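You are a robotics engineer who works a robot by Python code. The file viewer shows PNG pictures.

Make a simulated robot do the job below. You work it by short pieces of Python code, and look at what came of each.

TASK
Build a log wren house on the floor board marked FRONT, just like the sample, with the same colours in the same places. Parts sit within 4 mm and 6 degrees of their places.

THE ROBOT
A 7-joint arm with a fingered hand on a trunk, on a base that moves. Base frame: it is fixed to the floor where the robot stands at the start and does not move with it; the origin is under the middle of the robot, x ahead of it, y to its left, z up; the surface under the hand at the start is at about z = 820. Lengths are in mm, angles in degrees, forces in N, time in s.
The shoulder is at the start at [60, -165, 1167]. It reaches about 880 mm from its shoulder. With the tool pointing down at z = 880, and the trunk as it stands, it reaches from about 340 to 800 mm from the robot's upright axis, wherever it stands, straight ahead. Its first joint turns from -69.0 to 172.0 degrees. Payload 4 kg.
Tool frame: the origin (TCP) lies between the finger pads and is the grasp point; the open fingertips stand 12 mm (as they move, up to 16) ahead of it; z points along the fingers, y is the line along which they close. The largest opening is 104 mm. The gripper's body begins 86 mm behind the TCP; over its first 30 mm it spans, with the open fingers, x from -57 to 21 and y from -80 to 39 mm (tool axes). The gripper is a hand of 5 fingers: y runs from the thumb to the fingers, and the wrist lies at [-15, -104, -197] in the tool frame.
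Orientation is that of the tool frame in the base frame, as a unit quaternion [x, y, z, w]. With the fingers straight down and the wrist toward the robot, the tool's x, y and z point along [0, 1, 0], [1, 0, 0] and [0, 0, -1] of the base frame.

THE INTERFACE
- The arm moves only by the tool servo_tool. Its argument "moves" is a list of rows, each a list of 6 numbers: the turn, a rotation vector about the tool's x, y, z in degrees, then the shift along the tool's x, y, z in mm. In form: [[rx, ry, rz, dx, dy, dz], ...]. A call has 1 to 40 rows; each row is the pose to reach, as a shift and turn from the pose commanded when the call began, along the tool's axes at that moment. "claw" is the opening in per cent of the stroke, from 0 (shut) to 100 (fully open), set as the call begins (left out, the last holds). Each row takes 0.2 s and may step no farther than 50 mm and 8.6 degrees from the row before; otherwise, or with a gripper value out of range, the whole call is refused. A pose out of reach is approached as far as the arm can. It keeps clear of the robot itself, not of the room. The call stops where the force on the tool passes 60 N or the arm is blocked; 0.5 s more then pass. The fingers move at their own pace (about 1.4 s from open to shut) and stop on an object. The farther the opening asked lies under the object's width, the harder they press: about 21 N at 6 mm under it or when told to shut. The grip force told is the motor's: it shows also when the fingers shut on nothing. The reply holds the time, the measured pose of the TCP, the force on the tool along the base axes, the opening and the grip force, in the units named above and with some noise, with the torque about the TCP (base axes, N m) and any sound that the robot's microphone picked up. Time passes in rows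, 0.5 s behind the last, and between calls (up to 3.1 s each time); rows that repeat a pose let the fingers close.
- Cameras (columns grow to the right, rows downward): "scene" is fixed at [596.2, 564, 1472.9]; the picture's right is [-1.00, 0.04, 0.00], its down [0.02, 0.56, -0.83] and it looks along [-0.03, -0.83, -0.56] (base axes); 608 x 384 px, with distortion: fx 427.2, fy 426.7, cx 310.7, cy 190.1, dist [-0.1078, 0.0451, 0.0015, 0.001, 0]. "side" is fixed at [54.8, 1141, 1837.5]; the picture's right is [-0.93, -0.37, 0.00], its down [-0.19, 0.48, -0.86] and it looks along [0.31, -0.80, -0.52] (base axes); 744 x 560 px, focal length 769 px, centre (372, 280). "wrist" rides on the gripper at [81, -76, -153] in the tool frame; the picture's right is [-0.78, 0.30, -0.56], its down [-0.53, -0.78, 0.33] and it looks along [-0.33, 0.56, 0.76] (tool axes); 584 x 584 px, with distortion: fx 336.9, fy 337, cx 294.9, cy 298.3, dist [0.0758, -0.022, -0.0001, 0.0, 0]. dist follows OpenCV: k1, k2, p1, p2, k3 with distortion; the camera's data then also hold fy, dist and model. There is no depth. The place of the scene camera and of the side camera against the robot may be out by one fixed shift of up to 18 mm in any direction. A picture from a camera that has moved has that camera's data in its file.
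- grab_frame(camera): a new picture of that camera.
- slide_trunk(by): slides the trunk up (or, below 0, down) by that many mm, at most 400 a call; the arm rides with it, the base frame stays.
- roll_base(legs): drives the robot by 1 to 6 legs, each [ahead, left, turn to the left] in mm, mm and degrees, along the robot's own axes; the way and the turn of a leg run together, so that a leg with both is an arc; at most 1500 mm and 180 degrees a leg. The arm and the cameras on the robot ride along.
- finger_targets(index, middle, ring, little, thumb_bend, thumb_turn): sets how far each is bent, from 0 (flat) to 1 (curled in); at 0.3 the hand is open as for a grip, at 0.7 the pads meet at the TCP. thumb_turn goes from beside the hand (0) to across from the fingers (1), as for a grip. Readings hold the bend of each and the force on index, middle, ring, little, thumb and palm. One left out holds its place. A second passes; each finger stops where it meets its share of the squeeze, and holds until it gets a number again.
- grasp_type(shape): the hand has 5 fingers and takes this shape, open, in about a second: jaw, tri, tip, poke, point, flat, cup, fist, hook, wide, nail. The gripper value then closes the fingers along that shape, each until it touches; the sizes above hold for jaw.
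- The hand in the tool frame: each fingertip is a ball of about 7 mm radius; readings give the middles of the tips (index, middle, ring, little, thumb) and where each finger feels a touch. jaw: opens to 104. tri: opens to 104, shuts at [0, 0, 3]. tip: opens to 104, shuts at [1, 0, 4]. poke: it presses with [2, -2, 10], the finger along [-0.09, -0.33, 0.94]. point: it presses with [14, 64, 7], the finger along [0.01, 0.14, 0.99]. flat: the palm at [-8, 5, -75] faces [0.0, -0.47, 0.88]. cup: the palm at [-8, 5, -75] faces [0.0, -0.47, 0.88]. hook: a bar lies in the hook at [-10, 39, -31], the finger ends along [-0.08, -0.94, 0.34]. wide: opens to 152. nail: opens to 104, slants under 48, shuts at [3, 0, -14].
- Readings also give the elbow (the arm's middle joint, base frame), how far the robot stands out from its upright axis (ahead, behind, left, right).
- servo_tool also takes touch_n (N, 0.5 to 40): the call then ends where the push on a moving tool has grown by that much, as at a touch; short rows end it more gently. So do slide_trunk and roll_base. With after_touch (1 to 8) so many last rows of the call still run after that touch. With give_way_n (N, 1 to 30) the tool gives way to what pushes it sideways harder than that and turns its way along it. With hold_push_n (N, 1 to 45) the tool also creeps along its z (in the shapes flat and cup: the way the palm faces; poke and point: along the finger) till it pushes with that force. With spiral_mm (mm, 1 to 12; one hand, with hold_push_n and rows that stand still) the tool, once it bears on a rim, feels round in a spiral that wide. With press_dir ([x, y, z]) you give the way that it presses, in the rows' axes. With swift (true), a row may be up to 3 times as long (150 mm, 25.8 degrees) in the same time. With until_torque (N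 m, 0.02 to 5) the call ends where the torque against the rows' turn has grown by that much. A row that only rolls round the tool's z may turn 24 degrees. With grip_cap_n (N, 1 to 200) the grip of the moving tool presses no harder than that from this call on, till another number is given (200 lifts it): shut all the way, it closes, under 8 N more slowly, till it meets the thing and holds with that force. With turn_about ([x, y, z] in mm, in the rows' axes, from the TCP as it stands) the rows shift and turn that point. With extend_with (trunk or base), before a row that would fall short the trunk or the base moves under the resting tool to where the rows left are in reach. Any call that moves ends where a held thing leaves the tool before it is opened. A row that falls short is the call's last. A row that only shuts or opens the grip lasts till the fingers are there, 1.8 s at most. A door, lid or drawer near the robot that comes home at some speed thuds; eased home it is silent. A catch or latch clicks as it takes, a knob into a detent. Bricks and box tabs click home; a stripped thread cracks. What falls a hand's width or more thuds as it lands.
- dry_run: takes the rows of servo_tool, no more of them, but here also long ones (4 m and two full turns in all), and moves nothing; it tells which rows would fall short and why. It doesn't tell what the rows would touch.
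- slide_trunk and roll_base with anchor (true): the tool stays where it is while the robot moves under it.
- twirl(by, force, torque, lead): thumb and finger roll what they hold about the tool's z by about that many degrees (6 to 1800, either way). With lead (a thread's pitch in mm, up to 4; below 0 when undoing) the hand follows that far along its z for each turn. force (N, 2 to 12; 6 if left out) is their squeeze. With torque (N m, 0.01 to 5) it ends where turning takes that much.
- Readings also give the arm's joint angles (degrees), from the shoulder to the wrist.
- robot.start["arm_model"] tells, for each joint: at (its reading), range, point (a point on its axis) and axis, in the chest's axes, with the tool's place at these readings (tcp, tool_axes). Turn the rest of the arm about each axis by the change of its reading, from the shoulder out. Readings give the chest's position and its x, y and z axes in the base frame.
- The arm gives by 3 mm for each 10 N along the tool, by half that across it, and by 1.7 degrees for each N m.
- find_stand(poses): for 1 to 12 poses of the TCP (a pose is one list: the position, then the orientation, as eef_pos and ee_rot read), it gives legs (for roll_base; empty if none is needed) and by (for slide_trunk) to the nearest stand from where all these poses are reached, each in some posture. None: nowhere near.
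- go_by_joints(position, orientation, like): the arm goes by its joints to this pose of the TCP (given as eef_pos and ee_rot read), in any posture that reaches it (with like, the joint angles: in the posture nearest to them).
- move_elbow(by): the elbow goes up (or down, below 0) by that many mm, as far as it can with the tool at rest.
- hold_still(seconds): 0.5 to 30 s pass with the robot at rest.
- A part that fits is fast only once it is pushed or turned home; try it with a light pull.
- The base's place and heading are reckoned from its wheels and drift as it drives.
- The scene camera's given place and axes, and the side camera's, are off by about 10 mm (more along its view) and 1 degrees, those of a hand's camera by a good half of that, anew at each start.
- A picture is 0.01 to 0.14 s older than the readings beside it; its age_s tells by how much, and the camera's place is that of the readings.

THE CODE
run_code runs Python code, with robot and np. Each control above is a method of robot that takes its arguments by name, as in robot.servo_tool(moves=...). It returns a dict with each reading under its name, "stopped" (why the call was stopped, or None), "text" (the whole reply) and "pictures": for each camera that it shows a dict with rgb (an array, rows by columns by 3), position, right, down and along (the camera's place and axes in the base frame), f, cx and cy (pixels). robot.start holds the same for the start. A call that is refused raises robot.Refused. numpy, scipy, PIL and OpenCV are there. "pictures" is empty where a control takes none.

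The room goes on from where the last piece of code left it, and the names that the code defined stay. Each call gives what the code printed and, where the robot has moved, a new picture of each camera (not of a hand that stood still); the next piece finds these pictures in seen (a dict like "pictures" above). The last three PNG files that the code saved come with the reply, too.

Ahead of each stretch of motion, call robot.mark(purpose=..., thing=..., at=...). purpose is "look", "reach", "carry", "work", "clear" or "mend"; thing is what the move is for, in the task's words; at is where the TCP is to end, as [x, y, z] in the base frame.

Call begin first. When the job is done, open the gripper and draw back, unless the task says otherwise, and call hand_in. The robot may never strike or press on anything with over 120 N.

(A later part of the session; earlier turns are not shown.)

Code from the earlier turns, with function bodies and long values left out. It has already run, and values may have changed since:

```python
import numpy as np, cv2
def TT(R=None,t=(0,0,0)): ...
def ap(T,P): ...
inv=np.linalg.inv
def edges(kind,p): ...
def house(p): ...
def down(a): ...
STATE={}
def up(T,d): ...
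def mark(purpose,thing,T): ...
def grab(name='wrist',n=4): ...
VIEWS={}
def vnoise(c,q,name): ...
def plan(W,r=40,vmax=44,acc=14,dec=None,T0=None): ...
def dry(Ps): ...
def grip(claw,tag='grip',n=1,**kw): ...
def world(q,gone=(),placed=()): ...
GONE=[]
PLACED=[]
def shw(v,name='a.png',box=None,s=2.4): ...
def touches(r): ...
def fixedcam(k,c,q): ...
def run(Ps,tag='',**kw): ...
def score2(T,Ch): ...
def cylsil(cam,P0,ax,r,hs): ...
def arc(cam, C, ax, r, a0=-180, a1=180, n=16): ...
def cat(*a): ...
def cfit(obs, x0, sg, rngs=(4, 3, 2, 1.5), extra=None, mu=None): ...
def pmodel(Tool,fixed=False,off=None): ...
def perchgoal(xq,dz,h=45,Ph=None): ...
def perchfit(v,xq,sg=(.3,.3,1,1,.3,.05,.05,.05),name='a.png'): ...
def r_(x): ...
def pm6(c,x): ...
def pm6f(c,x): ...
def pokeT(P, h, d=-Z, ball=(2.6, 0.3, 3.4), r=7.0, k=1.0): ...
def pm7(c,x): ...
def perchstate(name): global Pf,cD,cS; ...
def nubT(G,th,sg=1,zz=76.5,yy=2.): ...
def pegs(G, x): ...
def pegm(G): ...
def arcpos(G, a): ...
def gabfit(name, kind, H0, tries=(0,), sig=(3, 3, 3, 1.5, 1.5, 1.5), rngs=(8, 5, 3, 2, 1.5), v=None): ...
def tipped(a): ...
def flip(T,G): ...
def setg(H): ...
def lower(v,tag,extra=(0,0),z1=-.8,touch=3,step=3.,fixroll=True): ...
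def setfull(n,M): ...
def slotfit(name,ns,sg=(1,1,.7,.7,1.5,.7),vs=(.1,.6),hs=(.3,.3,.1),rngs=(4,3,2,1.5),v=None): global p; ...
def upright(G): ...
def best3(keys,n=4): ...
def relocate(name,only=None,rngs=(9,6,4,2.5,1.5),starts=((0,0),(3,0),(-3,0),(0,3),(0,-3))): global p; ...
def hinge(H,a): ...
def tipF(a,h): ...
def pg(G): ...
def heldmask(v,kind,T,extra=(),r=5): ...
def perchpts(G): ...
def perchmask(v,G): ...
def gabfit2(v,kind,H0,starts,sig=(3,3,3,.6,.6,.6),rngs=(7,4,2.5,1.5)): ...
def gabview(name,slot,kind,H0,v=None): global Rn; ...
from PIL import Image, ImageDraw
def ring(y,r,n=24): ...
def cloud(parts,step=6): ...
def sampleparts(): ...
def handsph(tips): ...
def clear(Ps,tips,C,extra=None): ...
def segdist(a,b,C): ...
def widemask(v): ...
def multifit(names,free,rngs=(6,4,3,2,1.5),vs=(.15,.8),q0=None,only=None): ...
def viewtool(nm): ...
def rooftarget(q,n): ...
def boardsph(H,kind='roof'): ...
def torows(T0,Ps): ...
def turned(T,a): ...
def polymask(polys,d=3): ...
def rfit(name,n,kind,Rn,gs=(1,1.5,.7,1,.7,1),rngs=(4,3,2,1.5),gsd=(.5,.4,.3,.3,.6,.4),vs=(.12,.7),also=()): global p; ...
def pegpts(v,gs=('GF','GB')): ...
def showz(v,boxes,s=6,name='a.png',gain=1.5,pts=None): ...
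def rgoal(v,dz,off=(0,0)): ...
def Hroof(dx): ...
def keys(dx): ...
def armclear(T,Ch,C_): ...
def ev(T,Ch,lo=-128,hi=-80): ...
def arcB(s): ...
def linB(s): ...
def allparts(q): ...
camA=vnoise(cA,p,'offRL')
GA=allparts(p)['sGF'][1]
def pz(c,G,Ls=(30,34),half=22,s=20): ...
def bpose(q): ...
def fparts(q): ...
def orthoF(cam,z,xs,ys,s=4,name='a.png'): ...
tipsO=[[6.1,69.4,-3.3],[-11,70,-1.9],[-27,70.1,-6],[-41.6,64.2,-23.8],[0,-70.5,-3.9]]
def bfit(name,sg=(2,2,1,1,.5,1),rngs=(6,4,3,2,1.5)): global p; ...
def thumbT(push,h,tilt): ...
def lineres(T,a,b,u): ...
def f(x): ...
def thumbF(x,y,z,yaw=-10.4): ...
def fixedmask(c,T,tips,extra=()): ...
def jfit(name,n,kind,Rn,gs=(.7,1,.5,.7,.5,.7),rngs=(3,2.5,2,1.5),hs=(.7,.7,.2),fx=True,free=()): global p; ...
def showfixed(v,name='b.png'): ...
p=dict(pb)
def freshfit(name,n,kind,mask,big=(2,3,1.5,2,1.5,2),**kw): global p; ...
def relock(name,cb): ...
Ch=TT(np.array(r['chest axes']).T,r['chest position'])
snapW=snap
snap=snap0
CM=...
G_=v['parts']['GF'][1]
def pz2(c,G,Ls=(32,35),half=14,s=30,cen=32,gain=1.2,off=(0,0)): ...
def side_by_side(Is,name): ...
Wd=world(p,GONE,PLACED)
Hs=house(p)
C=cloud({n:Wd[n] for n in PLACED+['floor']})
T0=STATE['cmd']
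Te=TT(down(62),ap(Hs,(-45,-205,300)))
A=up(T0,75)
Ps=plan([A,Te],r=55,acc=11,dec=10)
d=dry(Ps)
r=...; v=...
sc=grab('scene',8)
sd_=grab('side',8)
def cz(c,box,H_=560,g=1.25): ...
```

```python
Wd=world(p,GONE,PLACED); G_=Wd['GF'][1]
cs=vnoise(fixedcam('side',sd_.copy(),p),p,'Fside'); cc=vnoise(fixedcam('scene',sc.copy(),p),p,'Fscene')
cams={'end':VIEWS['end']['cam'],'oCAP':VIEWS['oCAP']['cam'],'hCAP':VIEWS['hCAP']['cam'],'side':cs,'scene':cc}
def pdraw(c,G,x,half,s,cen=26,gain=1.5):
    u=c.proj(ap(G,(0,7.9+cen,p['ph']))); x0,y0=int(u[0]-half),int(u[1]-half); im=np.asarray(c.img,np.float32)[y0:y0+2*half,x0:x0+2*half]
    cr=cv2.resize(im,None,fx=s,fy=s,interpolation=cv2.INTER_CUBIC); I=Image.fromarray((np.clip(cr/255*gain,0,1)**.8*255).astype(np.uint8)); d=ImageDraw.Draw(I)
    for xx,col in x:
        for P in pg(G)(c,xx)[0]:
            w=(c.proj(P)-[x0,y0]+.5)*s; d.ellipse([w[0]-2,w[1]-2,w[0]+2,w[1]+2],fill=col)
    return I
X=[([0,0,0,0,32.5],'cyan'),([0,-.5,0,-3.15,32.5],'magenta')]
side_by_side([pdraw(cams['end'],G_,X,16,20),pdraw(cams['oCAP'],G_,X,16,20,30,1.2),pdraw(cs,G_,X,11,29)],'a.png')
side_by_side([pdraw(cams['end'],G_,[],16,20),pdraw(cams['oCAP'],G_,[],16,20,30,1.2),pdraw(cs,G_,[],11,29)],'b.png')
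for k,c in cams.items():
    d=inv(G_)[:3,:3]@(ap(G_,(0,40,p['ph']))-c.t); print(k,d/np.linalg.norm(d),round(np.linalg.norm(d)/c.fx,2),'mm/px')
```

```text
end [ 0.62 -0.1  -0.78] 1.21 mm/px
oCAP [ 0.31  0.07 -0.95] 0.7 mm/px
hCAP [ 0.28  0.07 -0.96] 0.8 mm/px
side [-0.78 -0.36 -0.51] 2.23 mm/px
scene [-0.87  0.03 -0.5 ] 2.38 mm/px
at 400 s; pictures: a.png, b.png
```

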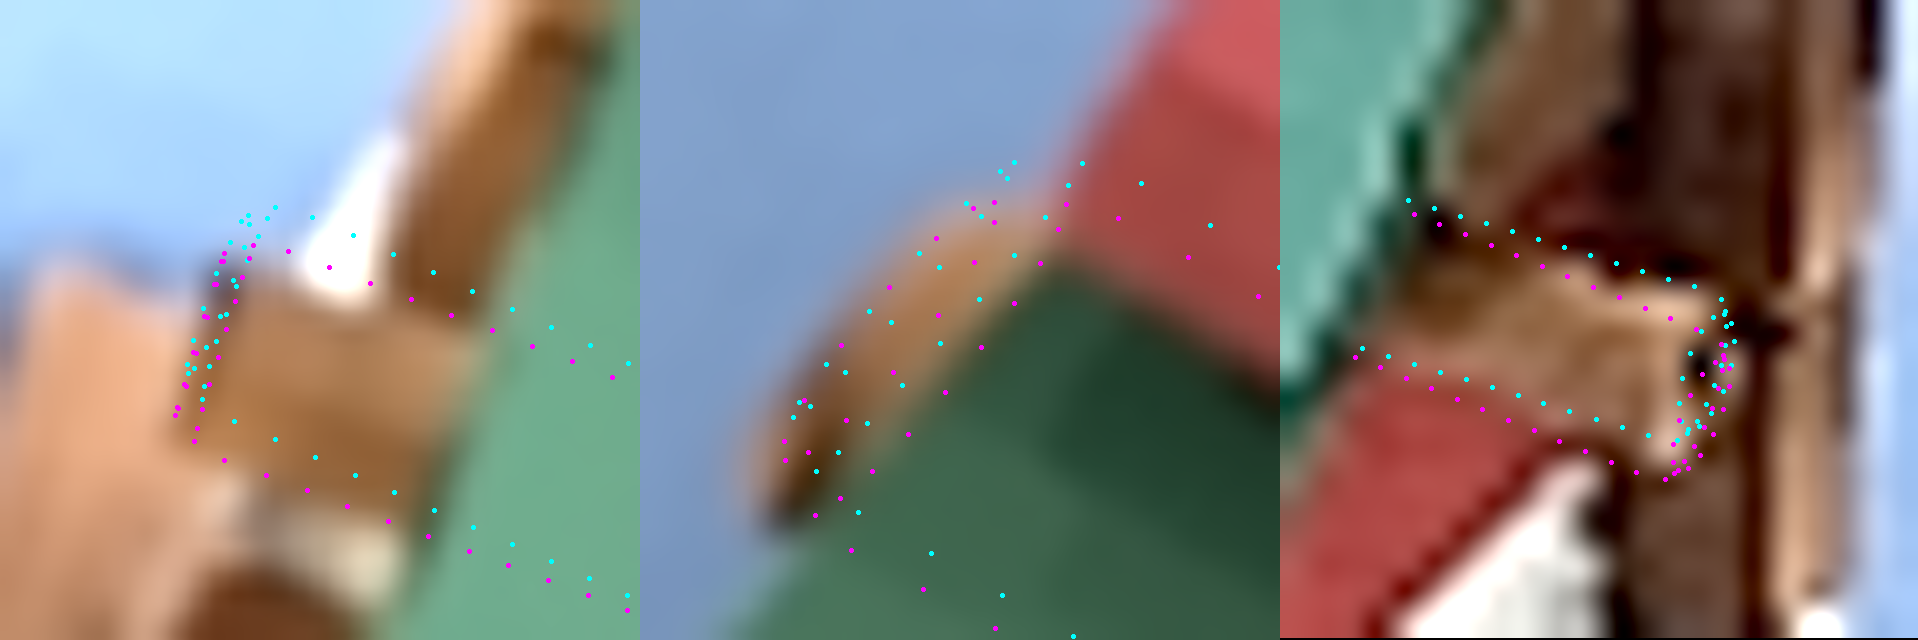

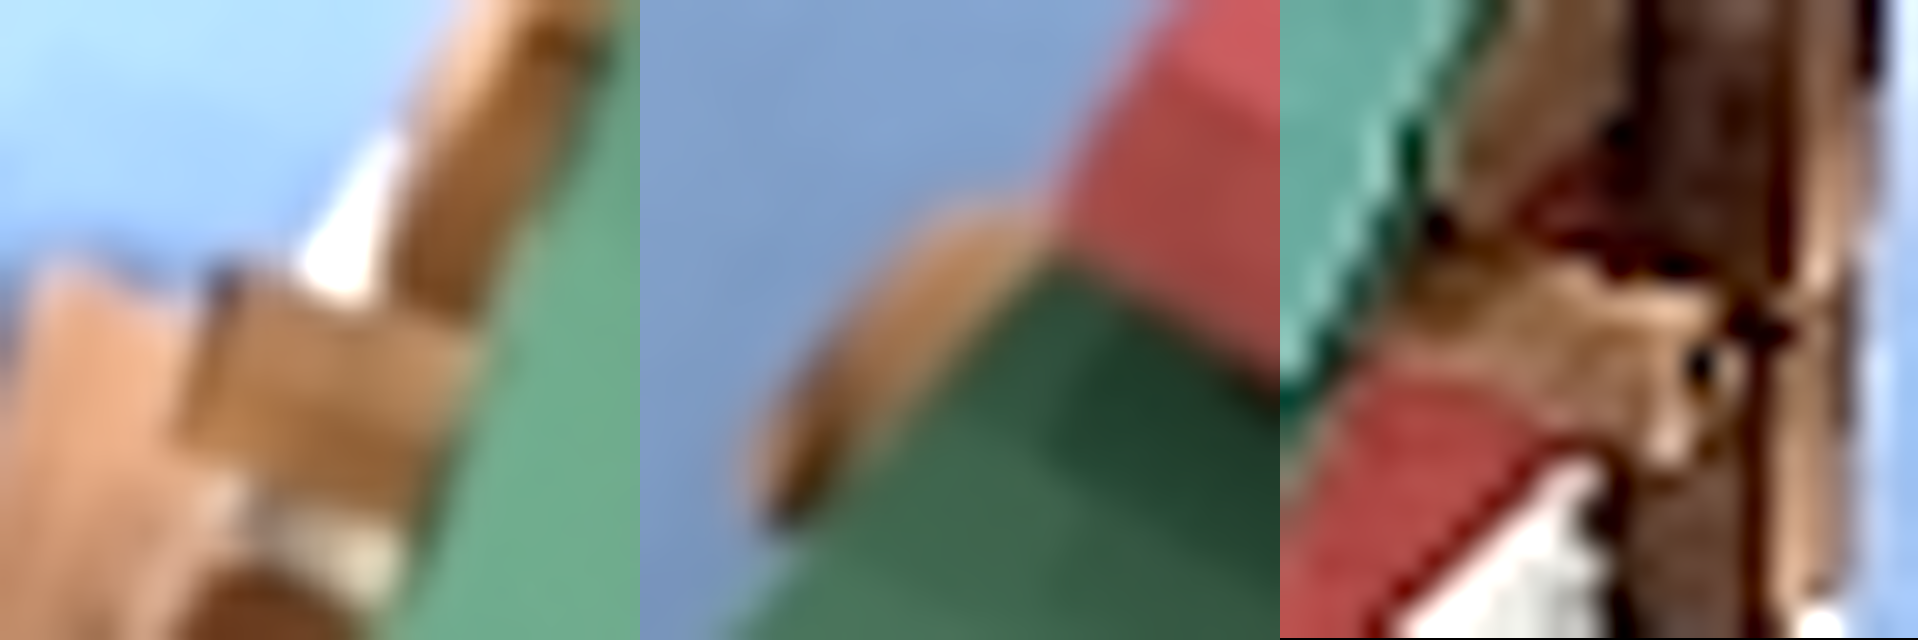

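```python
def occl(c,parts,names):
    m=np.zeros(np.asarray(c.img).shape[:2],np.uint8)
    for n in names:
        k,T=parts[n]; P=ap(T,np.asarray(edges(k,p)).reshape(-1,3)); 
        if (((P-c.t)@c.R)[:,2]<20).any(): continue
        cv2.fillPoly(m,[cv2.convexHull(np.clip(c.proj(P),-3000,3000).round().astype(np.int32))],1)
    return cv2.dilate(m,np.ones((3,3),np.uint8))>0
def pg2(G):
    def f(c,x):
        a=G[:3,:3]@np.array([x[2],30.,x[3]]); a/=np.linalg.norm(a); P0=ap(G,(x[0],0,p['ph']+x[1]))+a*7.9; top=P0+a*x[4]
        return cat(cylsil(c,P0,a,x[5],np.linspace(4,x[4]-2.5,16)),arc(c,top,a,4.8,-180,180,12))
    return f
vG=VIEWS['oGF']
obs={'oGF':(vG['cam'],None,pg2(vG['parts']['GF'][1]),1.)}
for k in('end','oCAP','hCAP','aCAP','sCAP'):
    c=VIEWS[k]['cam']; obs[k]=(c,occl(c,Wd,['RL','RR','CAP']),pg2(G_),1.)
obs['side']=(cs,occl(cs,Wd,['RL']),pg2(G_),1.)
def rep(tag,ks,O):
    try:
        x,s,st=cfit([O[k] for k in ks],[0,0,-1,-1.5,33,5.9],[.35,.35,3,3,3,.3],rngs=(2.5,2,1.5,1.5),mu=[0,0,0,0,32,5.9]); print(tag,ks,x,s,st,'yaw/droop',np.degrees(np.arctan(x[2:4]/30)),'total',round(np.degrees(np.arctan(np.hypot(*x[2:4])/30)),1)); return x
    except Exception as e: print(tag,ks,e)
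for ks in(list(obs),['oGF','side'],['end','side'],['oGF','end'],['end','oCAP','hCAP','aCAP','sCAP','side']): x=rep('ours',ks,obs)
AP=allparts(p); Gs=AP['sGF'][1]; so={'offRL':(camA,None,pg2(GA),1.)}
for k in('end','oCAP','hCAP'): c=VIEWS[k]['cam']; so[k]=(c,None,pg2(Gs),1.)
so['side']=(fixedcam('side',sd_.copy(),p),None,pg2(Gs),1.); so['scene']=(fixedcam('scene',sc.copy(),p),occl(fixedcam('scene',sc.copy(),p),AP,['sRL']),pg2(Gs),1.)
rep('sample',list(so),so)
vh=VIEWS['hro1']; side_by_side([cz(vh['c'],(552,205,584,237),640,1.3),cz(vG['c'],(125,295,205,375),640,1.6)],'a.png')
```

```text
ours ['oGF', 'end', 'oCAP', 'hCAP', 'aCAP', 'sCAP', 'side'] [-0.11 -0.08 -0.67 -2.1  32.55  5.99] [0.28 0.32 0.32 0.39 0.13 0.1 ] (131, 0.34) yaw/droop [-1.28 -4.  ] total 4.2
ours ['oGF', 'side'] [-0.23 -0.16 -0.62 -1.72 33.1   6.  ] [0.29 0.32 0.36 0.47 0.61 0.1 ] (77, 0.24) yaw/droop [-1.17 -3.27] total 3.5
ours ['end', 'side'] [-0.02 -0.02 -1.37 -2.1  32.8   5.87] [0.34 0.34 0.51 0.55 0.33 0.22] (59, 0.25) yaw/droop [-2.62 -4.01] total 4.8
ours ['oGF', 'end'] [-0.19 -0.11 -0.48 -2.16 32.76  6.  ] [0.29 0.33 0.39 0.5  0.34 0.1 ] (64, 0.26) yaw/droop [-0.92 -4.11] total 4.2
ours ['end', 'oCAP', 'hCAP', 'aCAP', 'sCAP', 'side'] [ 0.06 -0.03 -1.95 -2.02 32.68  5.87] [0.34 0.34 0.42 0.5  0.13 0.23] (92, 0.3) yaw/droop [-3.72 -3.86] total 5.4
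sample ['offRL', 'end', 'oCAP', 'hCAP', 'side', 'scene'] [-0.07 -0.46 -0.64 -0.28 32.38  5.89] [0.32 0.28 0.42 0.33 0.4  0.13] (254, 0.34) yaw/droop [-1.22 -0.53] total 1.3
at 400 s; pictures: a.png
```

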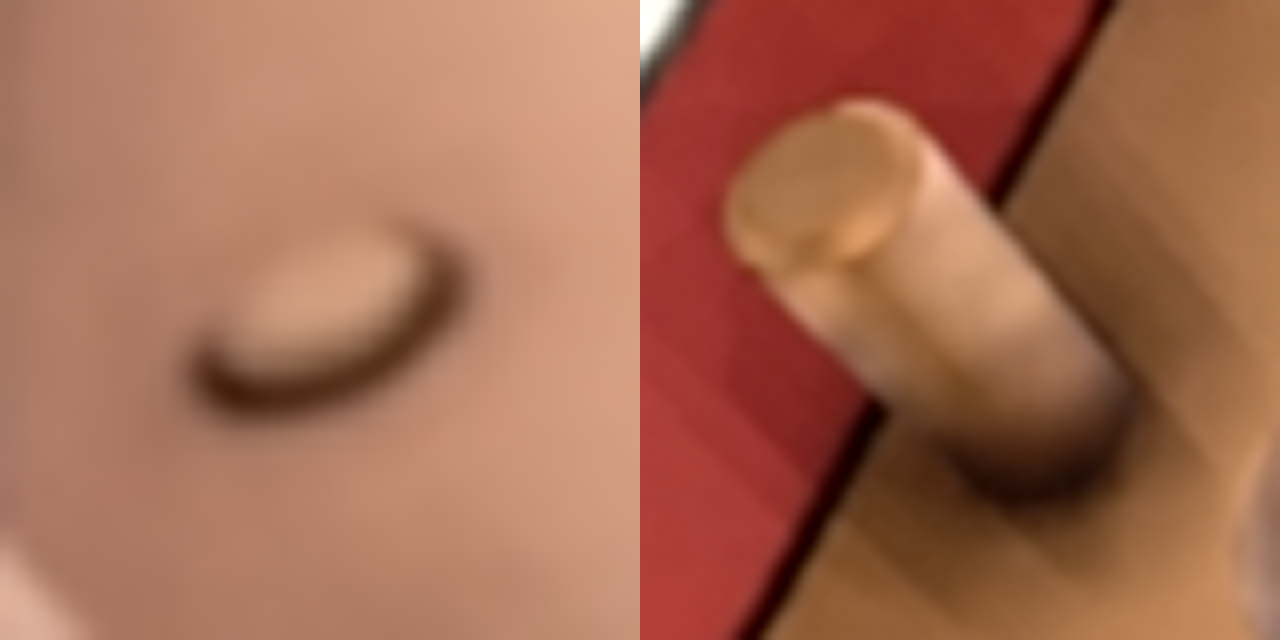

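Request:
hand_in()

```text
Handed in.
```

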